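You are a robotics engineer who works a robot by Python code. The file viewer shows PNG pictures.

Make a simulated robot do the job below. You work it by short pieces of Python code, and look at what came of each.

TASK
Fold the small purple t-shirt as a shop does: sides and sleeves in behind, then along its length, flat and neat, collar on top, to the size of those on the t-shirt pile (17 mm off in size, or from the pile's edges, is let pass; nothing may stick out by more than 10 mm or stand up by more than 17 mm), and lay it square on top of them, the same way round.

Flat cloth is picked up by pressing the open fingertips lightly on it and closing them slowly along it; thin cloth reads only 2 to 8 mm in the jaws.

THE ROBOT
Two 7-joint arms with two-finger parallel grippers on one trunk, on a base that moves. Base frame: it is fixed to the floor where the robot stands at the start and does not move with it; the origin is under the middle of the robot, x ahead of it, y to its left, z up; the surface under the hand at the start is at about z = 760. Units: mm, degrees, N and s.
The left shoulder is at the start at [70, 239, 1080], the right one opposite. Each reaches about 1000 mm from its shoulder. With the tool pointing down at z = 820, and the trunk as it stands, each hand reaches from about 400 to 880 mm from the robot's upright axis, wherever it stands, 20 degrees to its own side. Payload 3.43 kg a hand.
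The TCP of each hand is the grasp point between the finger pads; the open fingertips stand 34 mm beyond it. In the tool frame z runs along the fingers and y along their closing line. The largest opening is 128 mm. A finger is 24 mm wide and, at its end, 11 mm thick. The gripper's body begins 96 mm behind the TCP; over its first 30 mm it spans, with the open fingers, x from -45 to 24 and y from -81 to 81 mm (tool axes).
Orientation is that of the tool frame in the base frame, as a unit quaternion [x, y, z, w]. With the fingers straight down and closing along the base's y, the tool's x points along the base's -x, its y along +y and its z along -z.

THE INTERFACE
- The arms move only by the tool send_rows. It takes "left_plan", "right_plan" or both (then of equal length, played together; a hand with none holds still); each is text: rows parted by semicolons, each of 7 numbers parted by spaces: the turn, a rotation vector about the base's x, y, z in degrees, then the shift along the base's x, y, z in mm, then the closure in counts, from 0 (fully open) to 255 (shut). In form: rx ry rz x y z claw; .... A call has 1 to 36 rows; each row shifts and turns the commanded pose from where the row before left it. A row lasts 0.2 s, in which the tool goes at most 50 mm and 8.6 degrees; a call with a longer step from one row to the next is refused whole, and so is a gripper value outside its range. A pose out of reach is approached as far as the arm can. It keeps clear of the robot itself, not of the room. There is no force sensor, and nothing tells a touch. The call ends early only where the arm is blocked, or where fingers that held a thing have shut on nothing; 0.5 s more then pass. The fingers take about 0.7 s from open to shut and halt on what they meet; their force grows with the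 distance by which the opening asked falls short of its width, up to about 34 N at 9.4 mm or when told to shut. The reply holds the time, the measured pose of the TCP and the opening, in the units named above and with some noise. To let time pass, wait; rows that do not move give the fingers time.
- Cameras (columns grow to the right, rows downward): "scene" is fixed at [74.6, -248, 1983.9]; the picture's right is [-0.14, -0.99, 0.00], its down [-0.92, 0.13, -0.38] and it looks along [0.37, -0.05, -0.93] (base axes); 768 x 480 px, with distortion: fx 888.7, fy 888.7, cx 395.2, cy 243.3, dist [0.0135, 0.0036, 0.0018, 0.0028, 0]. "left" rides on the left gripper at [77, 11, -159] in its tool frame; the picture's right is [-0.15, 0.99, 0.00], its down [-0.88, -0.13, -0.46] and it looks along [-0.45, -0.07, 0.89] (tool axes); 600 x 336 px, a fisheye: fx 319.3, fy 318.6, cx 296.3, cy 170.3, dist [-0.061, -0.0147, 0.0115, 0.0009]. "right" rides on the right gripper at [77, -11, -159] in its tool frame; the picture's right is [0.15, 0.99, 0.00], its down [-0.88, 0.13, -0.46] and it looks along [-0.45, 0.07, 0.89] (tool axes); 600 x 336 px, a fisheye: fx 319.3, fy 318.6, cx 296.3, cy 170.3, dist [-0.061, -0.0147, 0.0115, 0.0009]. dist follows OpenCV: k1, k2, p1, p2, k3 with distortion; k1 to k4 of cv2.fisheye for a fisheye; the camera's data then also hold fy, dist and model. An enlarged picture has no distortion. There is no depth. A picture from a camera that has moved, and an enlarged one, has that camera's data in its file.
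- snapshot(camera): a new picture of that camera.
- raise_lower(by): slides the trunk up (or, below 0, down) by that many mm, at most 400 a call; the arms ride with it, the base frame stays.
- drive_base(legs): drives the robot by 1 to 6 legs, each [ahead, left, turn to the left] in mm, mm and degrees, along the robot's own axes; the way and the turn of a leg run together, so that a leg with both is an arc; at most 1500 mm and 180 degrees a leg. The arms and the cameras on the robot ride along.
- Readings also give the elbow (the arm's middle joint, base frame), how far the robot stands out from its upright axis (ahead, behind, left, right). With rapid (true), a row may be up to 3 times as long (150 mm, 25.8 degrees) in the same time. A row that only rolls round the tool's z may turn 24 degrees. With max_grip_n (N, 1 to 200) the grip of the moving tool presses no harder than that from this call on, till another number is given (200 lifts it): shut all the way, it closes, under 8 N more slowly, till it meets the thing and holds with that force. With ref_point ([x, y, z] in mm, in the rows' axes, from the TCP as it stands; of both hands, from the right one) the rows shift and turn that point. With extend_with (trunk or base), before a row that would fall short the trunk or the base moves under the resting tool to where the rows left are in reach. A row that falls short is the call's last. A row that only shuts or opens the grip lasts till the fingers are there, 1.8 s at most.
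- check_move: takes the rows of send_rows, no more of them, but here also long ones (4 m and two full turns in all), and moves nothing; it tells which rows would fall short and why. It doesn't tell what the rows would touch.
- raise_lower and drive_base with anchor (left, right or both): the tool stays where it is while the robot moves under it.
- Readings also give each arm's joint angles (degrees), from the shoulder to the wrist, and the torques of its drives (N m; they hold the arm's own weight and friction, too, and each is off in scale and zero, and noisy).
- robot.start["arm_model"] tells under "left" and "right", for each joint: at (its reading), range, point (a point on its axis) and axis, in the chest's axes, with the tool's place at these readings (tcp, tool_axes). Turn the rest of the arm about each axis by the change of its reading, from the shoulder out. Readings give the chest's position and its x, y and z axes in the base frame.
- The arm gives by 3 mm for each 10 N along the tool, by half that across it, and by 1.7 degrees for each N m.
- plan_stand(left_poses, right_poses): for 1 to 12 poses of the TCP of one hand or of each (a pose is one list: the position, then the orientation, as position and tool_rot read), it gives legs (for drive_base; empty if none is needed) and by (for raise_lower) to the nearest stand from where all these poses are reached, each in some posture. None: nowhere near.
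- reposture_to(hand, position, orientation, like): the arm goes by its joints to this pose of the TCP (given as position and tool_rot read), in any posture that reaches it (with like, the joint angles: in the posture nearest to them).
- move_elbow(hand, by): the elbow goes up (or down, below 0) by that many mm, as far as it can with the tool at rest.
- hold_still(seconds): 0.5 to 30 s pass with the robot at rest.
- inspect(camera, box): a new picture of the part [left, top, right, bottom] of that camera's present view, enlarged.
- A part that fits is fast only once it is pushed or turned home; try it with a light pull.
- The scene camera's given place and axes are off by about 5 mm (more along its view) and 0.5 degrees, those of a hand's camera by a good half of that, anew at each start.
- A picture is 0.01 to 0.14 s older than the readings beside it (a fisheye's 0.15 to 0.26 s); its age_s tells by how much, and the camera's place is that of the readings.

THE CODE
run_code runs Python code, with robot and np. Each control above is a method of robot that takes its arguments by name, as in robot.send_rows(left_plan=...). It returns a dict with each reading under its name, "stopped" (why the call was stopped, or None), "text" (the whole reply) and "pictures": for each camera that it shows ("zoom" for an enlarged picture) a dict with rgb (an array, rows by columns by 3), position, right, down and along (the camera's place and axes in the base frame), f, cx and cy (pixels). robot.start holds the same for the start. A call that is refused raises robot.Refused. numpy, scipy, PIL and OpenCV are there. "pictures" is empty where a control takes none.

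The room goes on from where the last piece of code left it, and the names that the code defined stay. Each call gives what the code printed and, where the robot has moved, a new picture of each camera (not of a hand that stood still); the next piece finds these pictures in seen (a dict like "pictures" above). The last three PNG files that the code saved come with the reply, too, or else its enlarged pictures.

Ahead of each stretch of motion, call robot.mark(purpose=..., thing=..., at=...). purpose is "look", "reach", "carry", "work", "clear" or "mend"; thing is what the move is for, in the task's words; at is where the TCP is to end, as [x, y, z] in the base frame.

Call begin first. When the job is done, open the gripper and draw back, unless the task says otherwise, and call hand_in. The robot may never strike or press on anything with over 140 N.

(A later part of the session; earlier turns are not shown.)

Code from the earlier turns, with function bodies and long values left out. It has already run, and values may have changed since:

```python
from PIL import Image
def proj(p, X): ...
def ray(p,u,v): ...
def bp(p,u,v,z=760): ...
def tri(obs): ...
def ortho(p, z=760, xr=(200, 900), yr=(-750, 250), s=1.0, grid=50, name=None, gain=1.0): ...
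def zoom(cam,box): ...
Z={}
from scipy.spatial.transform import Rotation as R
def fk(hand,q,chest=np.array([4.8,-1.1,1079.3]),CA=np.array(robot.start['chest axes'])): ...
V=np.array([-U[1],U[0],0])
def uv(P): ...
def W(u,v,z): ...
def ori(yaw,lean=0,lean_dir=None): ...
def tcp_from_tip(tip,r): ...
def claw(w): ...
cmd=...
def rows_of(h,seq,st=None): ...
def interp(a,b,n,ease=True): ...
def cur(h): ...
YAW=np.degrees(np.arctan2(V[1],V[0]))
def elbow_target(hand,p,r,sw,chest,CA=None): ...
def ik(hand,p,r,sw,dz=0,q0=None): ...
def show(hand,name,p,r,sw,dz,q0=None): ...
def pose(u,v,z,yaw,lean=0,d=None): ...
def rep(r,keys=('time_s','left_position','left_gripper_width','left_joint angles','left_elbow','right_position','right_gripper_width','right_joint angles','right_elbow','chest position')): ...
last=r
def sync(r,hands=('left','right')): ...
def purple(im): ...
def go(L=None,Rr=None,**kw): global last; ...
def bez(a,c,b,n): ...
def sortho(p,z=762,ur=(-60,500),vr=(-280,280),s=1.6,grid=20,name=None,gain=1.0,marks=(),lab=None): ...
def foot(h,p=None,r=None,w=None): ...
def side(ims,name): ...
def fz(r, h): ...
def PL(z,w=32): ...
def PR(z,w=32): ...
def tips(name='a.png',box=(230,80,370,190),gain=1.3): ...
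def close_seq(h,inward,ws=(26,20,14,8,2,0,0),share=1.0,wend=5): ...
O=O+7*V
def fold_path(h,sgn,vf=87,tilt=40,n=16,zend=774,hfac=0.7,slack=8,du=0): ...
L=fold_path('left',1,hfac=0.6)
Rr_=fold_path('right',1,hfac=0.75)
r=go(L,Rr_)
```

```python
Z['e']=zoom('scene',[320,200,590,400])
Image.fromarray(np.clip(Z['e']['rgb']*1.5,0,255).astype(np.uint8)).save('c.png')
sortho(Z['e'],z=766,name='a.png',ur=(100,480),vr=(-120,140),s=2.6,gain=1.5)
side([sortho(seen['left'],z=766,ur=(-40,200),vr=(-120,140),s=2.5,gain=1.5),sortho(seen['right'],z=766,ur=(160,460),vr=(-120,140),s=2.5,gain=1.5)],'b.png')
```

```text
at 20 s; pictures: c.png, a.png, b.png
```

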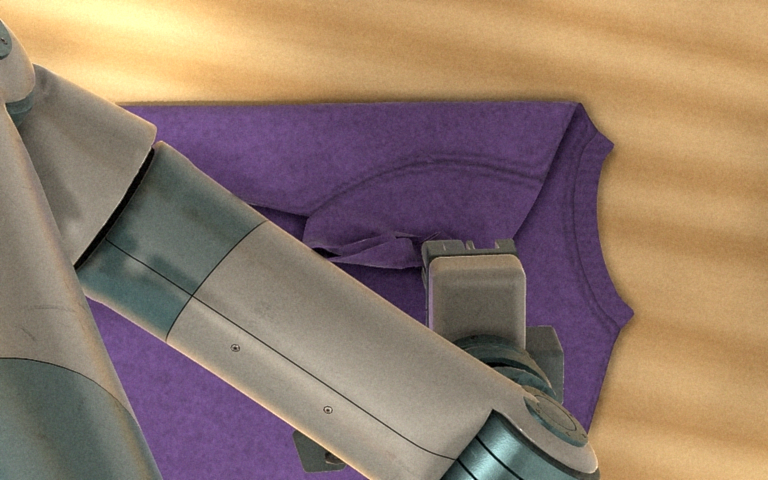

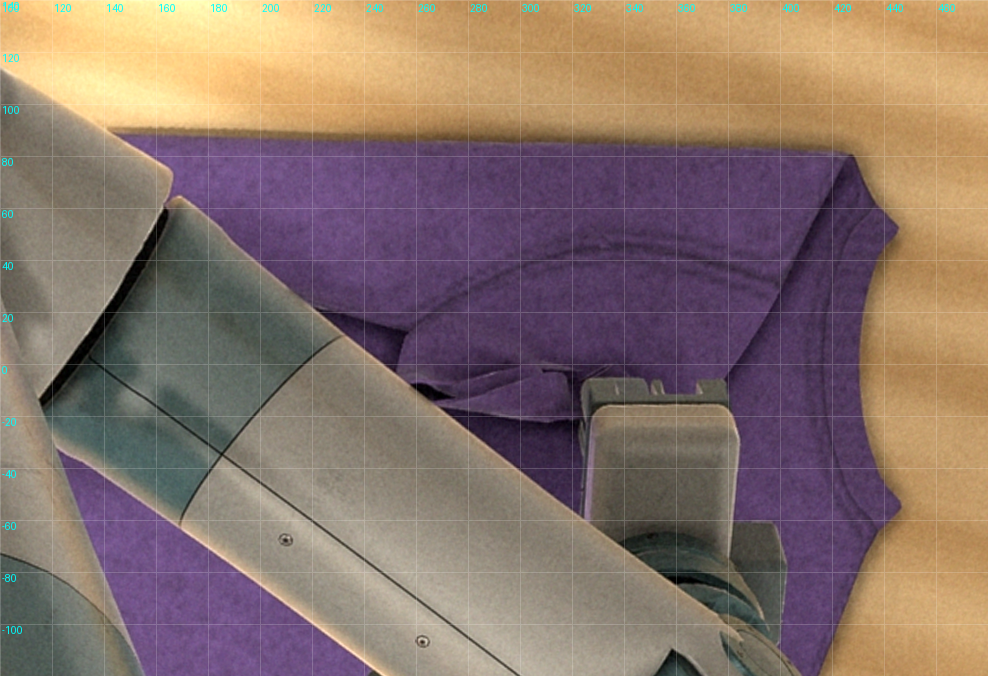

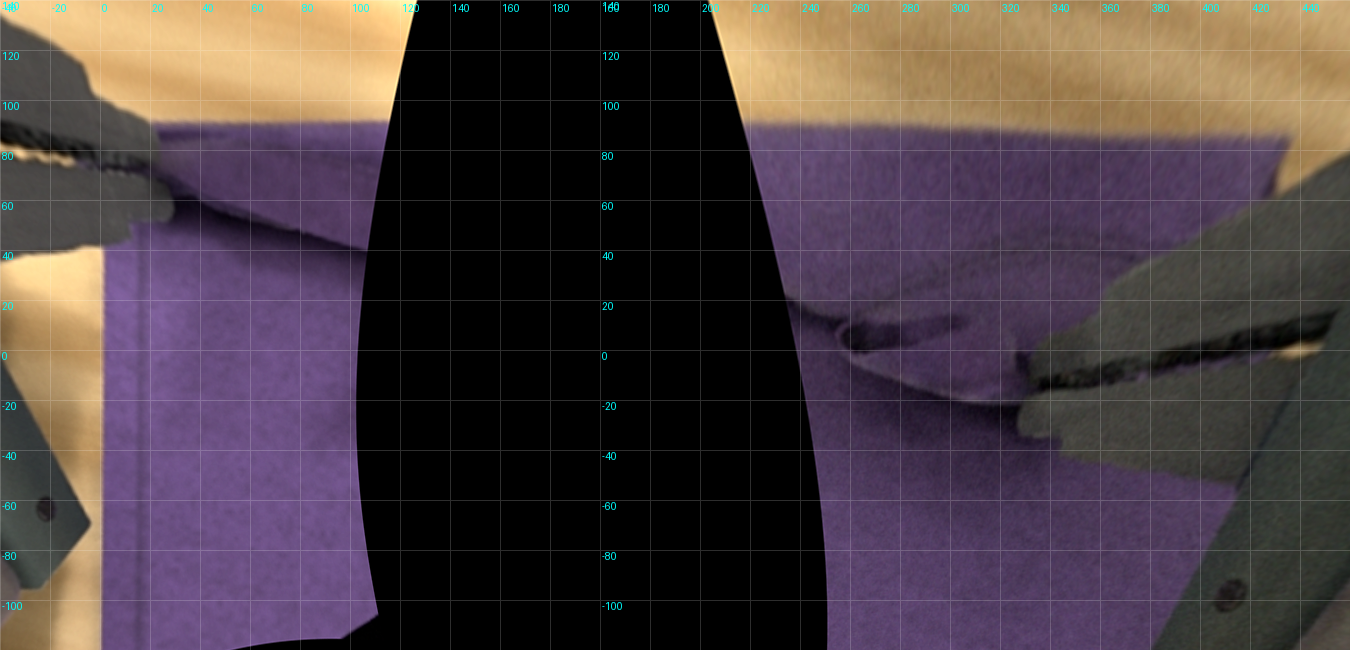

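```python
def shift(a,d,w=None): return (a[0]+np.array(d,float),a[1],a[2] if w is None else w)
UP=np.array([0,0,1.])
a=shift(cur('left'),-5*V-2*UP); b=shift(cur('right'),-2*UP)
L=[a]+interp(a,shift(a,9*UP-6*V,30),3,ease=False); Rr_=[b]+interp(b,shift(b,9*UP-6*V,30),3,ease=False)
robot.mark(purpose='clear',thing='small purple t-shirt: far side',at=[float(x) for x in Rr_[-1][0]])
r=go(L,Rr_)
_=tips(box=(190,40,410,220))
```

```text
left pos [527.6, -108.2, 809.1] err [-1.8  1.7  2.1] rot err [-0.1 -0.4  0.2] w 30.1 elbow [468.0, 177.0, 1170.0] 
   q [72.0, -4.8, -126.4, 97.8, -154.4, 79.3, 33.9] tq [24.53, -1.37, 8.66, 2.29, -0.33, 0.56, -0.11]
right pos [414.9, -417.7, 809.6] err [-1.8  0.4  2.6] rot err [-0.1  0.3 -0.2] w 30.1 elbow [440.0, -146.0, 1123.0] 
   q [65.0, -15.9, 131.9, 126.3, -6.2, -95.0, -37.0] tq [19.88, -0.3, -6.4, 6.82, 1.05, -0.45, -0.04]
t 21.6 stopped None chest [5.0, -1.1, 1319.7]
at 22 s; pictures: scene, right, left, a.png
```

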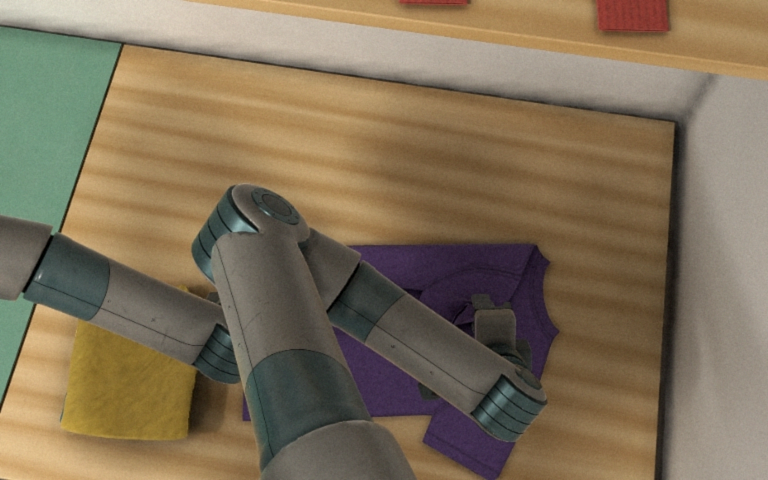

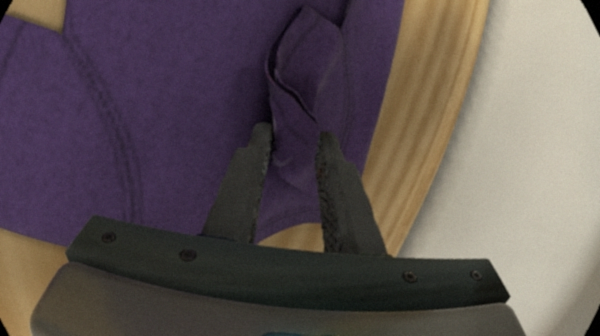

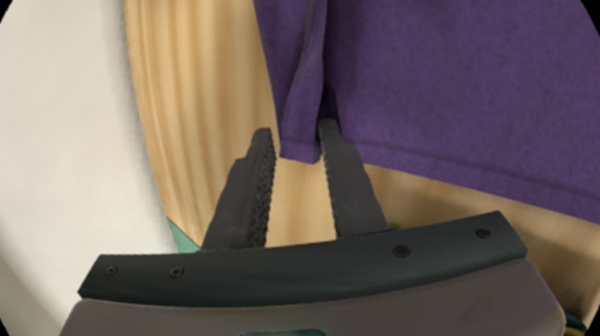

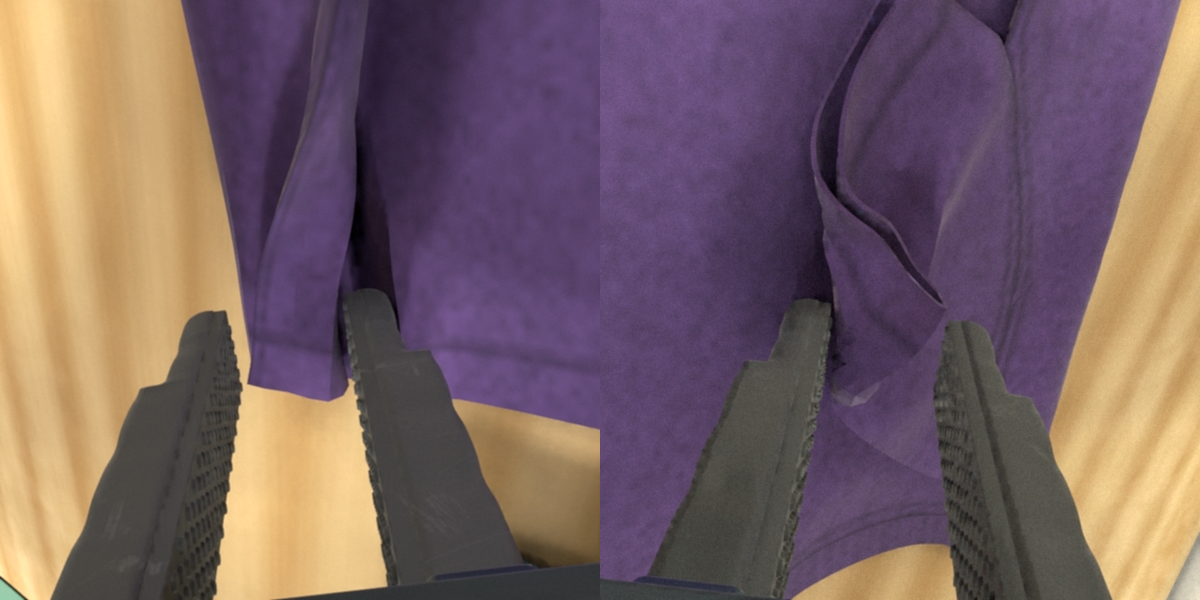

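```python
a=cur('left'); b=cur('right')
L=interp(a,shift(a,-50*V),5,ease=False); Rr_=interp(b,shift(b,-50*V),5,ease=False)
la=(*pose(18,-50,806,YAW+90,25,-V),32); rb=(*pose(336,-130,806,YAW-90,20,-V),32)
L+=interp(L[-1],la,4); Rr_+=interp(Rr_[-1],rb,4)
print(robot.check_move(left_plan=rows_of('left',L),right_plan=rows_of('right',Rr_))['text'])
robot.mark(purpose='clear',thing='small purple t-shirt: far side',at=[float(x) for x in rb[0]])
r=go(L,Rr_)
_=tips(box=(250,0,550,240))
```

```text
every row is in reach
left pos [434.4, -98.5, 837.8] err [-0.5  1.8  1. ] rot err [ 0.  -0.1  0.1] w 33.1 elbow [475.0, 188.0, 1185.0] 
   q [73.8, -3.1, -120.5, 110.3, -139.5, 82.5, 32.7] tq [22.79, -1.77, 9.05, 2.41, -0.16, 0.28, -0.08]
right pos [324.9, -408.3, 840.5] err [-1.   0.6  2.6] rot err [ 0.2  0.2 -0.2] w 33.1 elbow [443.0, -137.0, 1133.0] 
   q [66.0, -17.4, 125.3, 137.9, -26.8, -94.2, -35.9] tq [18.51, 0.35, -6.1, 6.59, 0.76, -0.18, -0.06]
t 25.0 stopped None chest [4.9, -1.0, 1318.9]
at 25 s; pictures: scene, right, left, a.png
```

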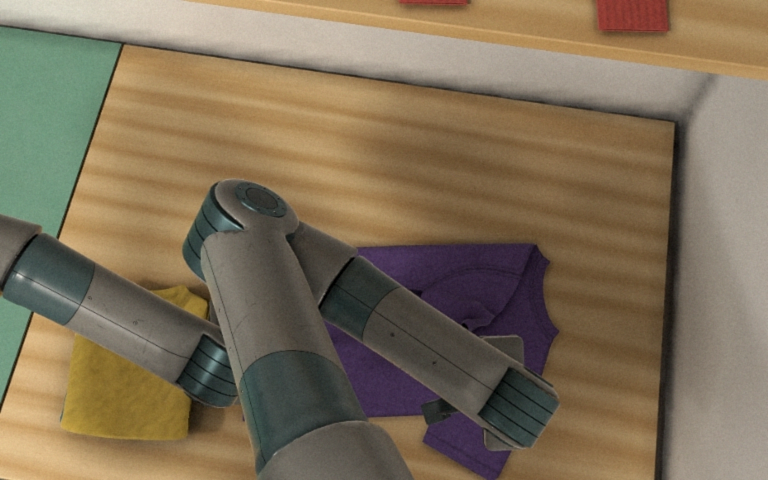

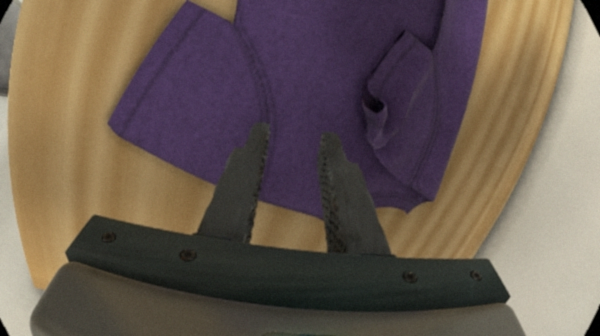

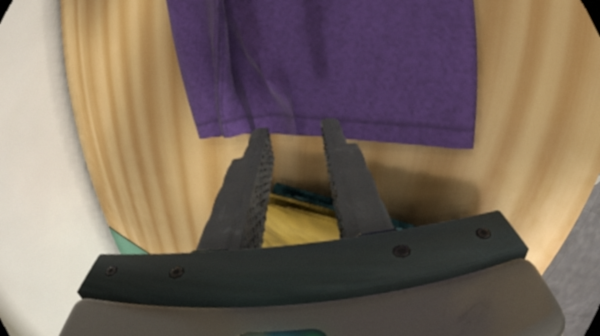

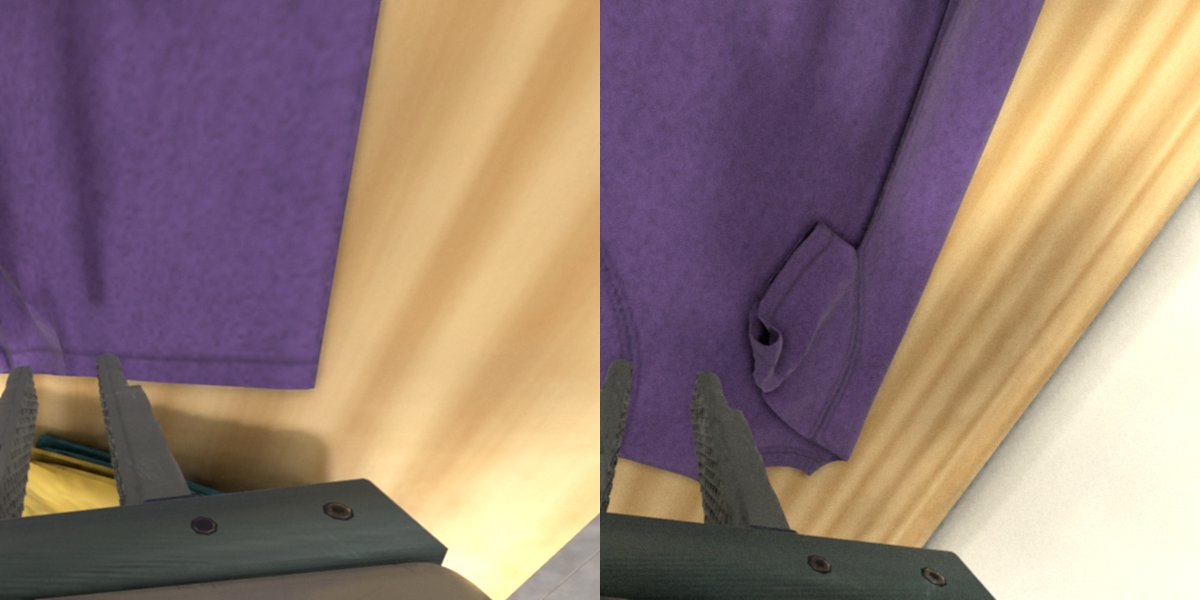

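```python
Z['f']=zoom('left',[160,0,340,160]); Z['g']=zoom('right',[330,40,450,180]); Z['h']=zoom('scene',[410,230,570,350])
def br(p,g=1.5): return Image.fromarray(np.clip(p['rgb'].astype(float)*g,0,255).astype(np.uint8))
side([br(Z['f']),br(Z['g'])],'a.png'); br(Z['h']).save('c.png')
side([sortho(seen['left'],z=765,ur=(-20,160),vr=(-190,120),s=2.5,gain=1.5),sortho(seen['right'],z=765,ur=(200,460),vr=(-280,120),s=2.2,gain=1.5)],'b.png')
```

```text
at 25 s; pictures: a.png, c.png, b.png
```

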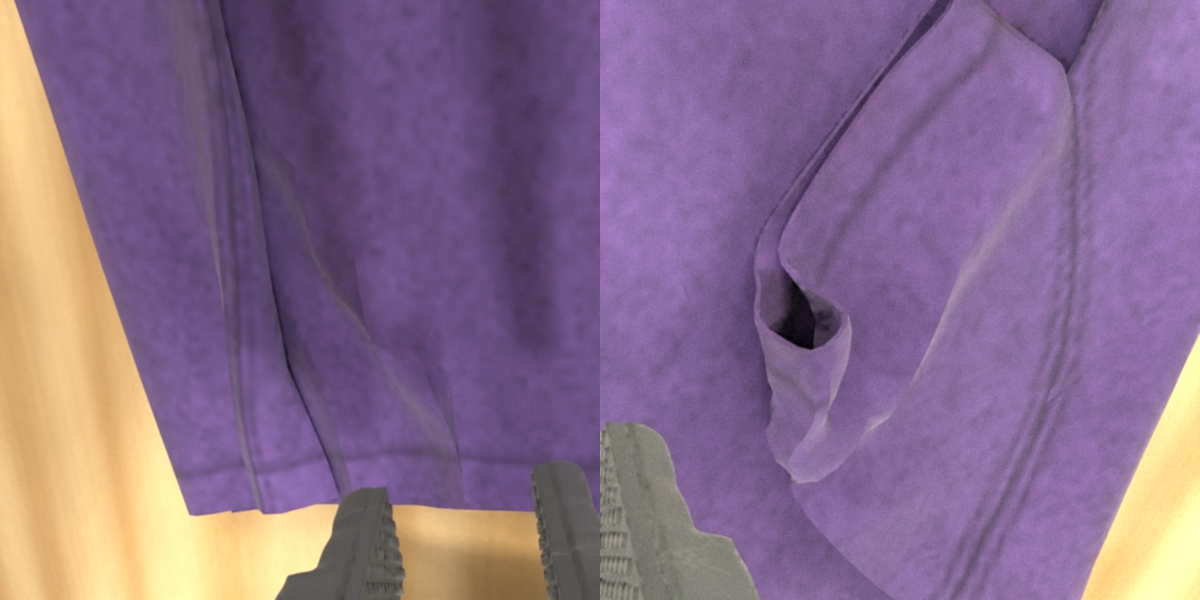

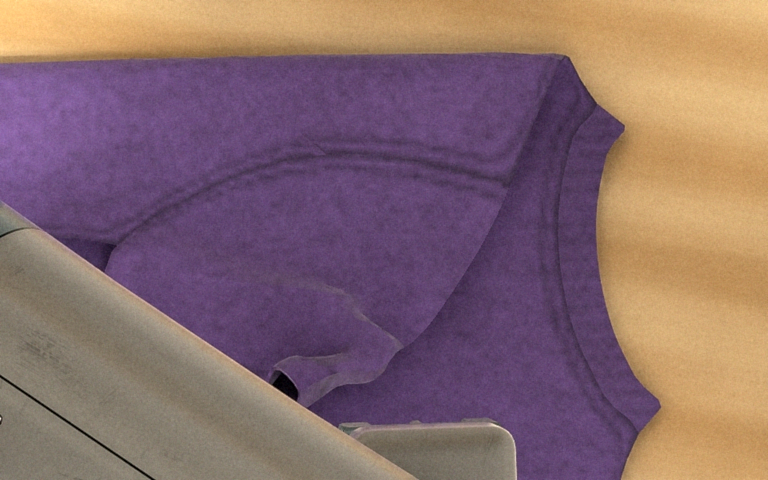

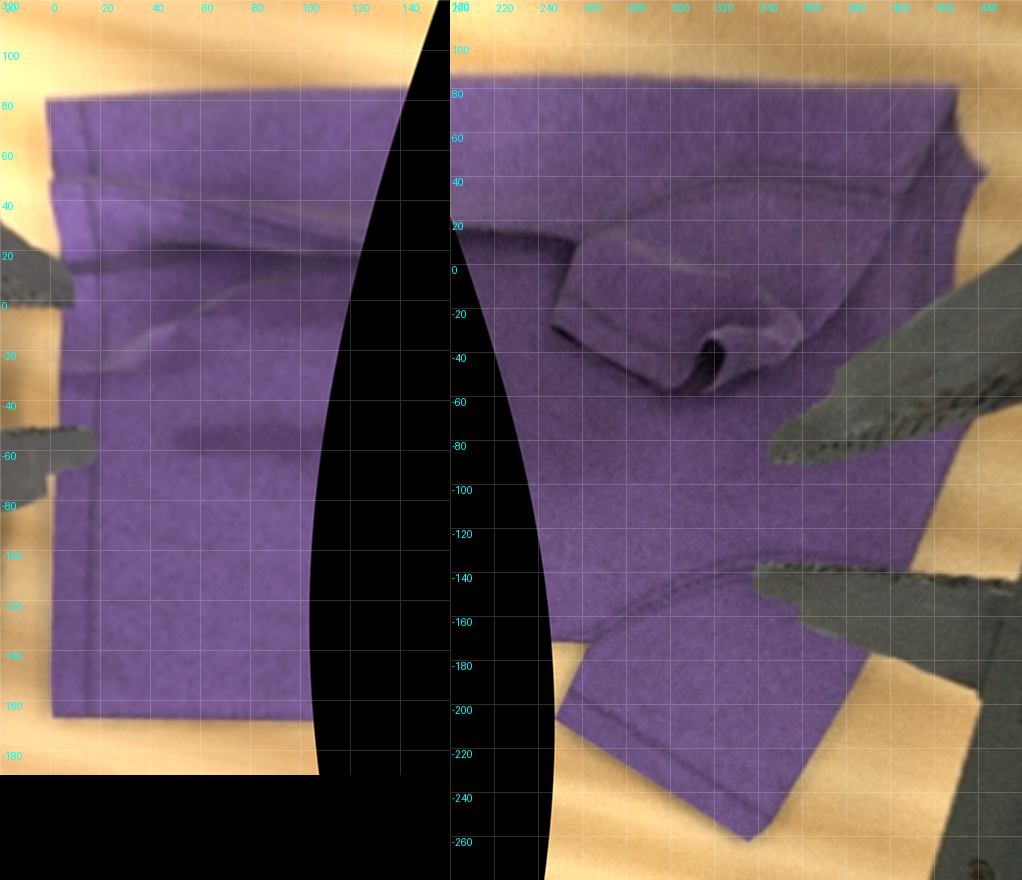

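```python
Z['h2']=zoom('scene',[440,290,536,350]); Z['g2']=zoom('right',[350,80,410,160])
side([br(Z['h2']),br(Z['g2'])],'a.png')
Z['f2']=zoom('left',[190,70,310,150]); Z['f3']=zoom('right',[250,0,520,60])
side([br(Z['f2']),br(Z['f3'])],'b.png')
```

```text
at 25 s; pictures: a.png, b.png
```

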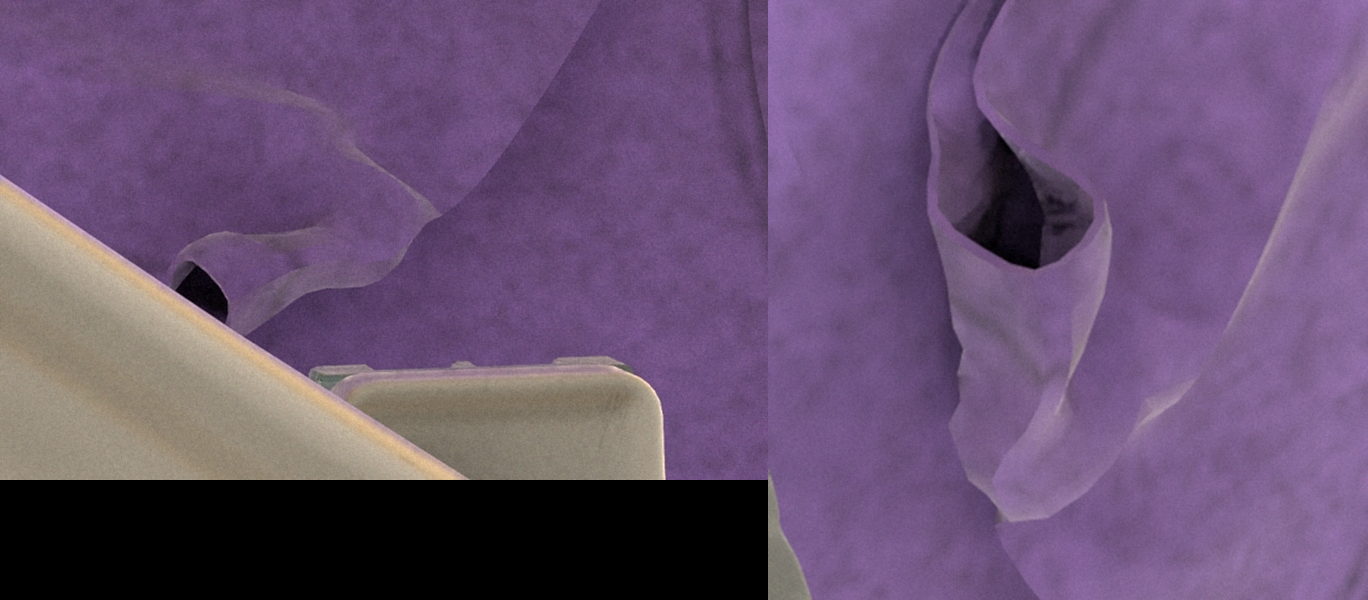

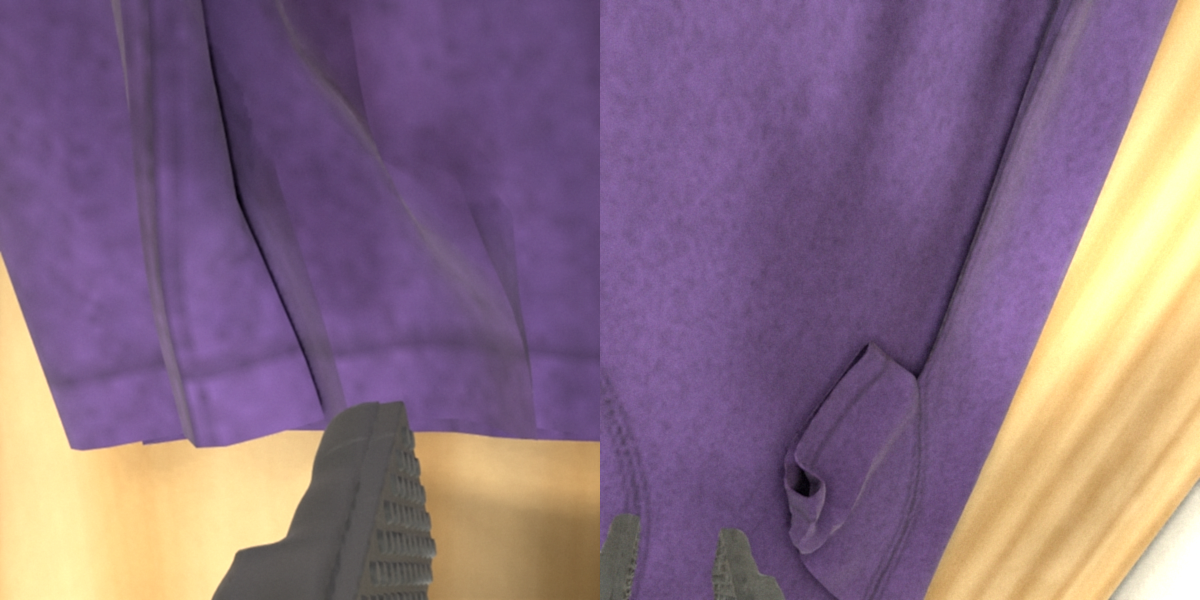

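```python
for a,b in [((228,303),(268,268)),((190,260),(322,225)),((440,215),(232,520)),((328,228),(292,412)),((175,280),(322,195))]:
    X,e=tri([(Z['h2'],*a),(Z['g2'],*b)]); print(a,uv(X),round(X[2],1),e)
X,e=tri([(Z['h'],115,245),(Z['g'],468,68)]); print('armpit',uv(X),round(X[2],1),e)
X,e=tri([(Z['h'],660,406),(Z['f3'],10,600)]); 
for zz in (772,780):
    print(zz,'seam at hem',uv(bp(Z['f2'],190,440,zz)),'apex',uv(bp(Z['f2'],322,410,zz)),'fold',uv(bp(Z['f2'],70,447,zz)))
print(uv(seen['left']['position']),seen['left']['position'])
```

```text
(228, 303) [318.1 -52.8] 784.9 [1.9, 1.9]
(190, 260) [313.1 -43.7] 780.9 [2.7, 2.7]
(440, 215) [358.9 -32.4] 765.2 [2.0, 2.0]
(328, 228) [337.7 -38.2] 778.5 [2.5, 2.5]
(175, 280) [309.2 -48.1] 784.6 [2.0, 2.0]
armpit [256.9  12.1] 762.7 [1.1, 1.1]
772 seam at hem [ 3.3 41.8] apex [10.1  9.7] fold [ 0.7 73. ]
780 seam at hem [ 6.8 34.6] apex [13.4  3.8] fold [ 4.4 64.6]
[  94.7 -142.3] [ 349.6 -168.7  976.8]
at 25 s; pictures: none, as the robot has not moved
```

```python
cmd['left']['p']=cmd['left']['p']+np.array([-1,1.4,2.2]); cmd['right']['p']=cmd['right']['p']+np.array([-1.3,0.3,2.2])
def PL(u,v,z,w,lean=0): return (*pose(u,v,z,YAW+90,lean,V),w)
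def PR(u,v,z,w,lean=0): return (*pose(u,v,z,YAW-90,lean,V),w)
def chain(h,wps,ease=False):
    s=[]; a=cur(h)
    for b,n in wps: s+=interp(a,b,n,ease=ease); a=b
    return s
L=chain('left',[(PL(18,50,802,2,-8),4),(PL(18,65,785,2,-8),1),(PL(18,63,770,2,-8),2),(PL(18,-40,768,2,-8),10),(PL(18,-80,790,12,-4),2),(PL(17,-150,795,24),3)])
Rr_=chain('right',[(PR(328,-10,808,2,-8),4),(PR(328,2,790,2,-8),1),(PR(328,-2,770,2,-8),2),(PR(328,-100,768,2,-8),10),(PR(330,-150,790,12,-4),2),(PR(335,-236,795,24),3)])
print(robot.check_move(left_plan=rows_of('left',L),right_plan=rows_of('right',Rr_))['text'])
```

```text
every row is in reach
at 25 s; pictures: scene
```

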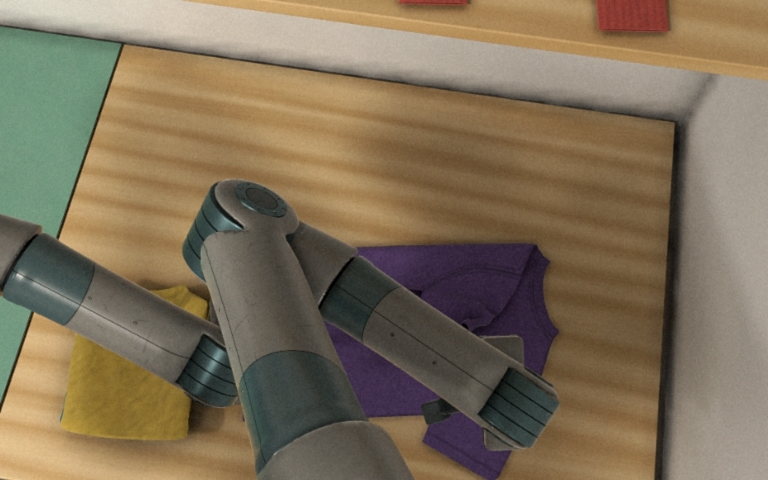

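```python
robot.mark(purpose='mend',thing='small purple t-shirt: stroke the turned-back edges flat',at=[float(x) for x in Rr_[16][0]])
r=go(L[:7],Rr_[:7])
_=tips(box=(190,20,410,200))
```

```text
left pos [557.0, -112.5, 802.7] err [ 0.1  0.1 -1. ] rot err [ 0.1 -0.1  0. ] w 0.0 elbow [476.0, 192.0, 1188.0] 
   q [73.8, -2.4, -113.8, 79.1, -112.1, 64.3, -4.0] tq [27.08, -1.04, 8.86, 1.84, -0.04, -0.12, -0.03]
right pos [460.9, -414.4, 803.8] err [-0.   0.1  0.1] rot err [ 0.1  0.  -0.1] w 0.0 elbow [469.0, -122.0, 1210.0] 
   q [77.1, -19.6, 123.0, 113.1, -52.2, -64.0, -12.6] tq [23.47, 0.32, -7.84, 4.24, 0.73, -0.01, -0.07]
t 26.9 stopped None chest [5.9, -1.1, 1319.1]
at 27 s; pictures: scene, right, left, a.png
```

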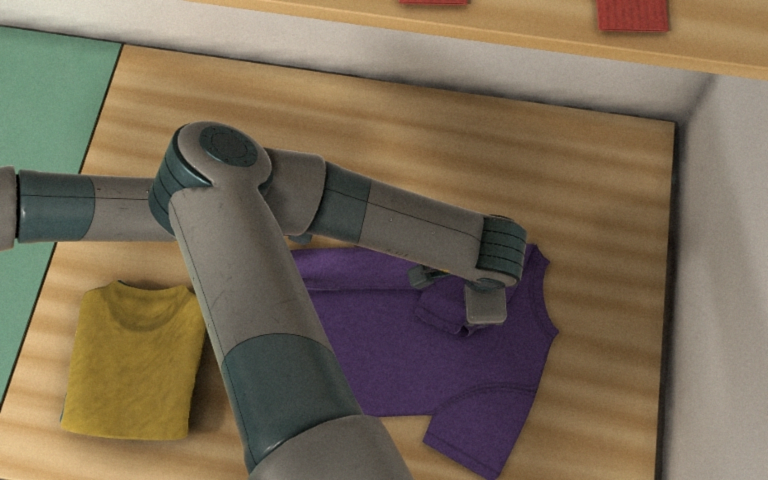

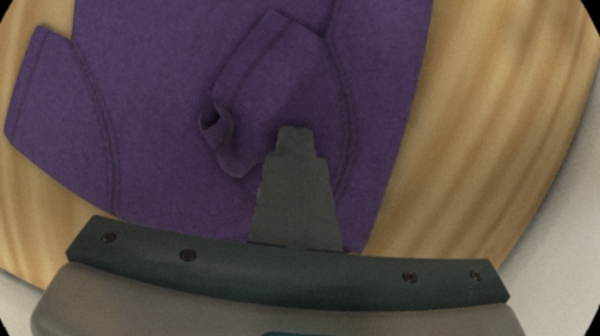

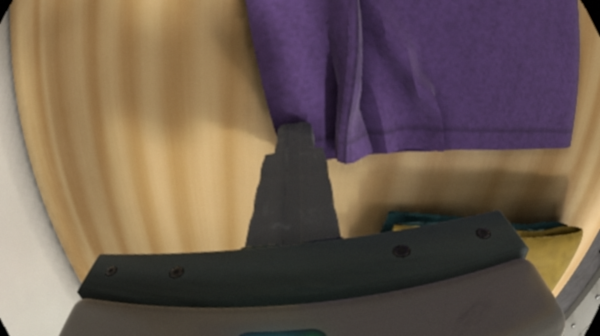

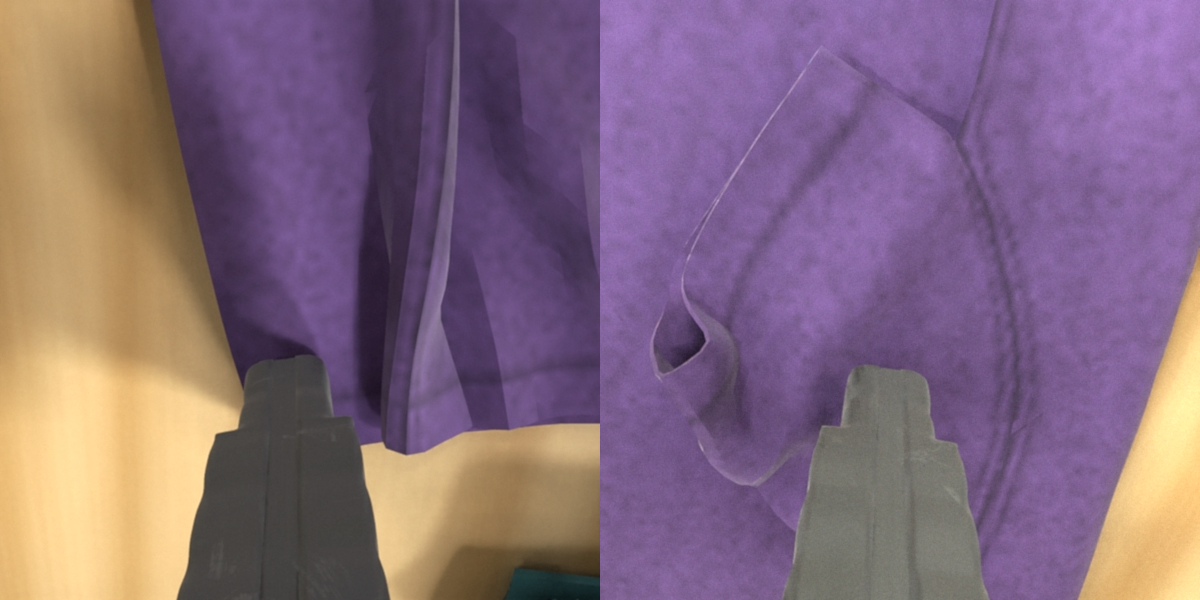

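```python
X,e=tri([(Z['f2'],190,440),(_[0],408,455)]); print('seam',uv(X),X[2],e)
cmd['left']['p']=cmd['left']['p']+np.array([0,0,-1.])
L=chain('left',[(PL(18,-40,768.5,2,-8),10)]); Rr_=chain('right',[(PR(328,-100,768.5,2,-8),10)])
r=go(L,Rr_)
_=tips(box=(200,0,500,220))
```

```text
seam [ 7.7 31.5] 783.8834386772223 [0.8, 0.8]
left pos [454.7, -102.7, 802.5] err [ 0.3 -0.4  0.3] rot err [ 0.1 -0.1  0. ] w 0.0 elbow [475.0, 202.0, 1182.0] 
   q [73.2, -1.2, -117.1, 96.8, -120.4, 68.7, 14.2] tq [25.35, -2.13, 9.12, 2.0, 0.15, 0.05, -0.1]
right pos [363.0, -404.5, 803.1] err [-0.4  0.1  0.9] rot err [ 0.1  0.  -0.1] w 0.0 elbow [456.0, -120.0, 1174.0] 
   q [72.0, -19.7, 125.5, 126.1, -41.6, -73.4, -26.0] tq [20.54, 0.44, -6.74, 5.86, 0.7, 0.11, 0.02]
t 29.9 stopped None chest [5.2, -0.9, 1319.3]
at 30 s; pictures: scene, right, left, a.png
```

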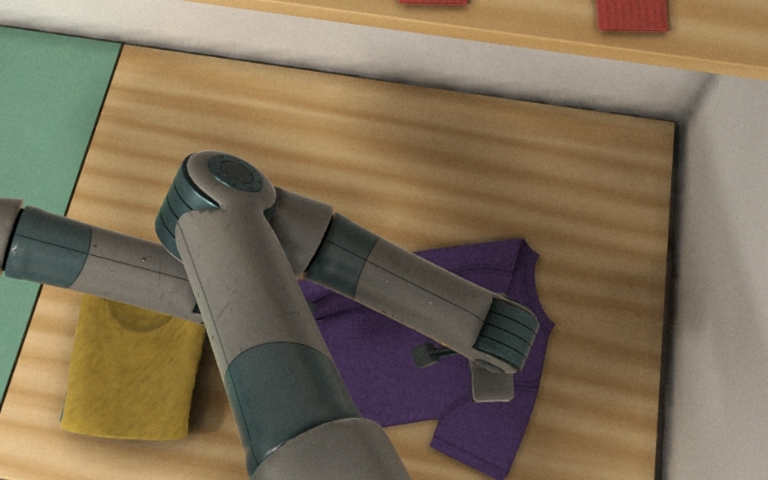

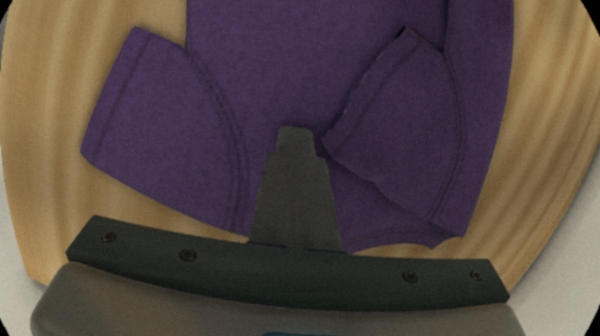

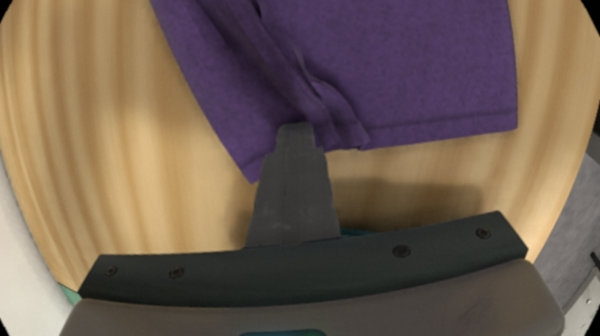

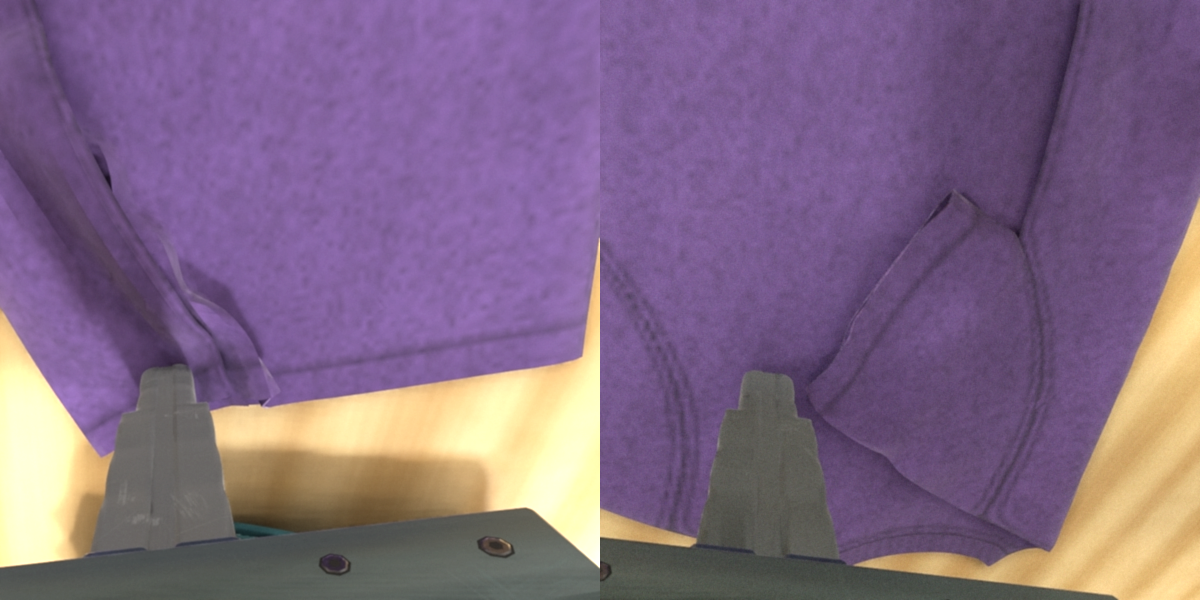

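```python
Z['e']=zoom('scene',[270,200,590,480])
sortho(Z['e'],z=763,name='a.png',ur=(40,500),vr=(-300,140),s=2,gain=1.4)
side([sortho(seen['left'],z=765,ur=(-40,160),vr=(-290,120),s=2.2,gain=1.5),sortho(seen['right'],z=765,ur=(200,480),vr=(-290,120),s=2.2,gain=1.5)],'b.png')
Z['f']=zoom('left',[200,20,400,190]); br(Z['f']).resize((900,900)).save('c.png')
print(np.round(fz(last,'left'),1))
```

```text
[ 3.2  8.4 52.3]
at 30 s; pictures: a.png, b.png, c.png
```

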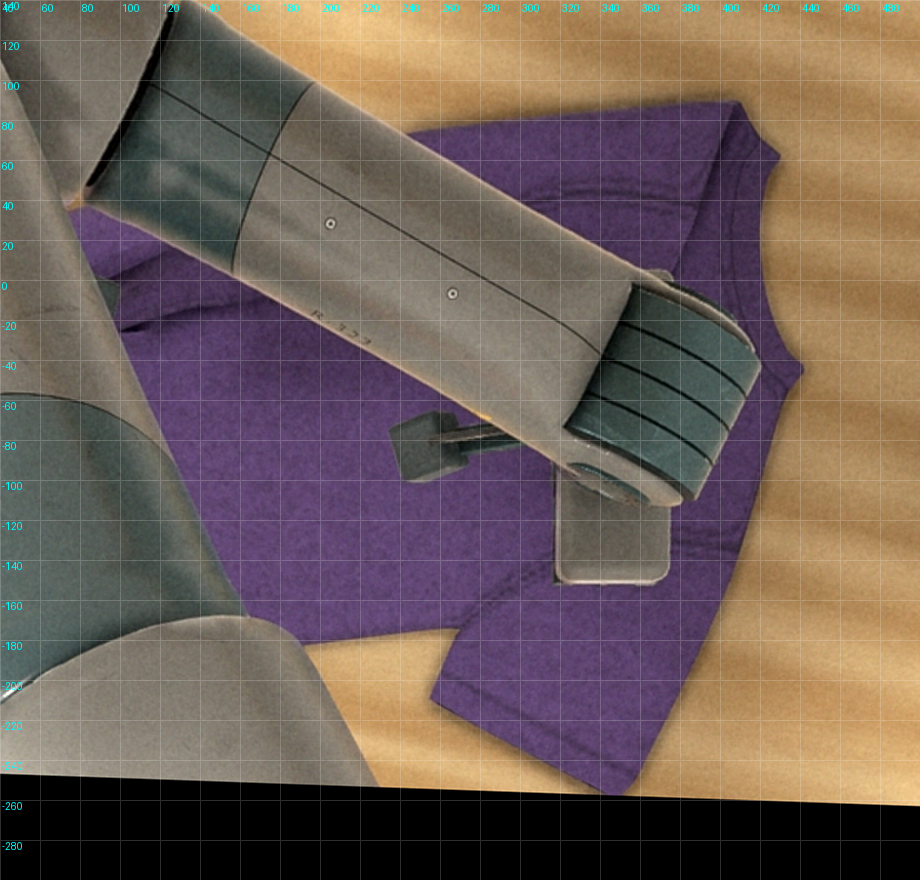

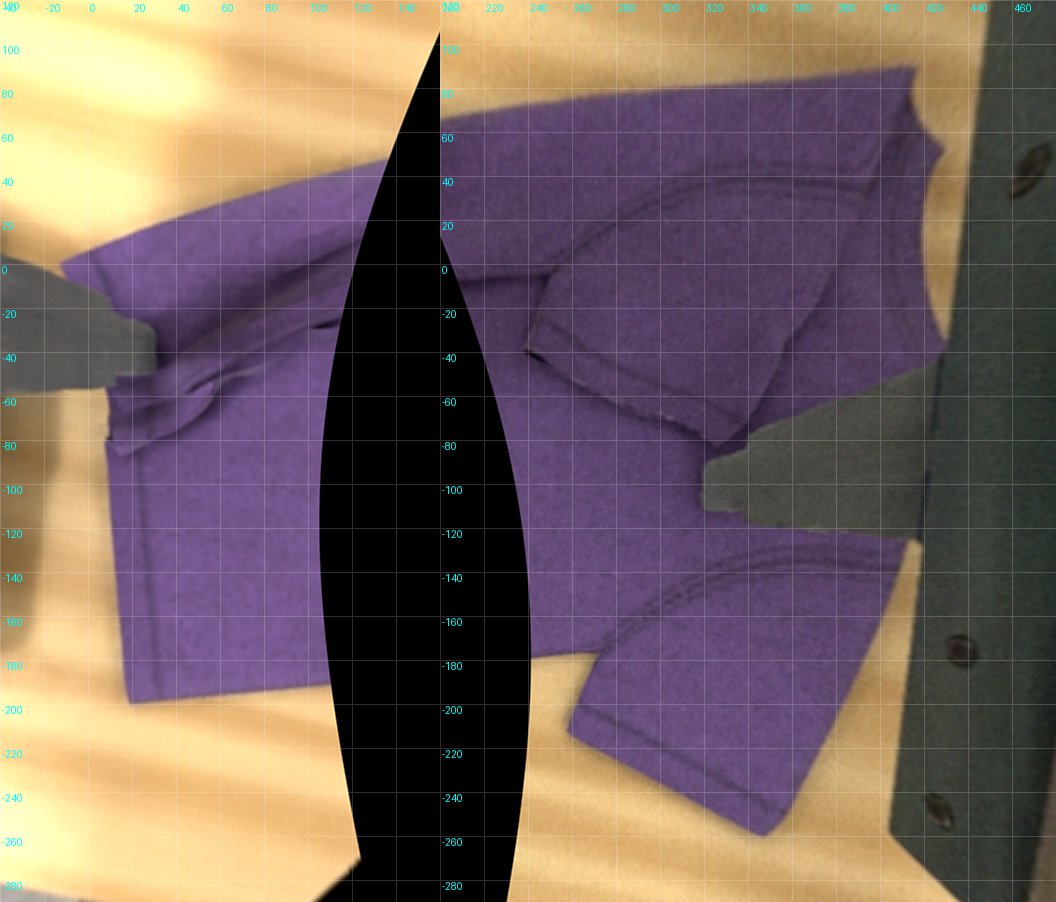

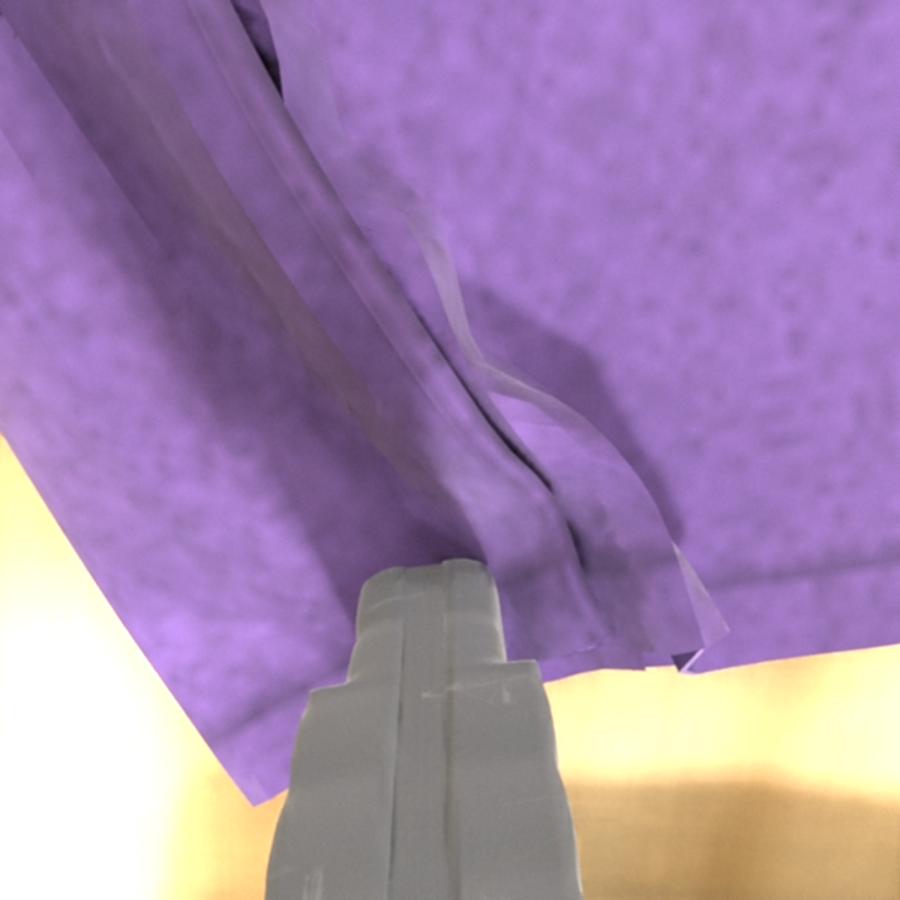

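```python
L=chain('left',[(PL(18,-40,764,2,-8),2),(PL(20,48,764,2,-8),11)])
Rr_=chain('right',[(PR(328,-115,800,6,-6),2),(PR(335,-232,800,24),7)])
robot.mark(purpose='mend',thing='small purple t-shirt: pull the pleat out of the hem end',at=[float(x) for x in L[-1][0]])
r=go(L,Rr_)
side([sortho(robot.snapshot(camera='left')['pictures']['left'],z=765,ur=(-40,160),vr=(-290,120),s=2.2,gain=1.5),sortho(robot.snapshot(camera='right')['pictures']['right'],z=765,ur=(200,480),vr=(-290,120),s=2.2,gain=1.5)],'b.png')
Z['f']=zoom('left',[230,20,470,190]); br(Z['f']).resize((900,900)).save('c.png')
```

```text
left pos [540.1, -113.4, 799.0] err [-1.6 -0.3  1.3] rot err [0.2 0.  0. ] w 0.0 elbow [475.0, 191.0, 1186.0] 
   q [73.6, -2.5, -114.7, 81.3, -113.1, 64.4, -1.2] tq [26.97, -1.03, 8.67, 0.73, -0.27, -0.08, -0.09]
right pos [235.3, -399.3, 834.2] err [-0.8 -0.5  0.2] rot err [ 0.1 -0.2 -0.1] w 25.1 elbow [451.0, -152.0, 1142.0] 
   q [67.7, -15.2, 127.8, 139.7, -42.3, -82.3, -39.8] tq [18.67, 0.34, -5.79, 6.87, 0.45, 0.0, -0.09]
t 33.0 stopped None chest [4.8, -1.1, 1319.5]
at 33 s; pictures: scene, right, left, b.png, c.png
```

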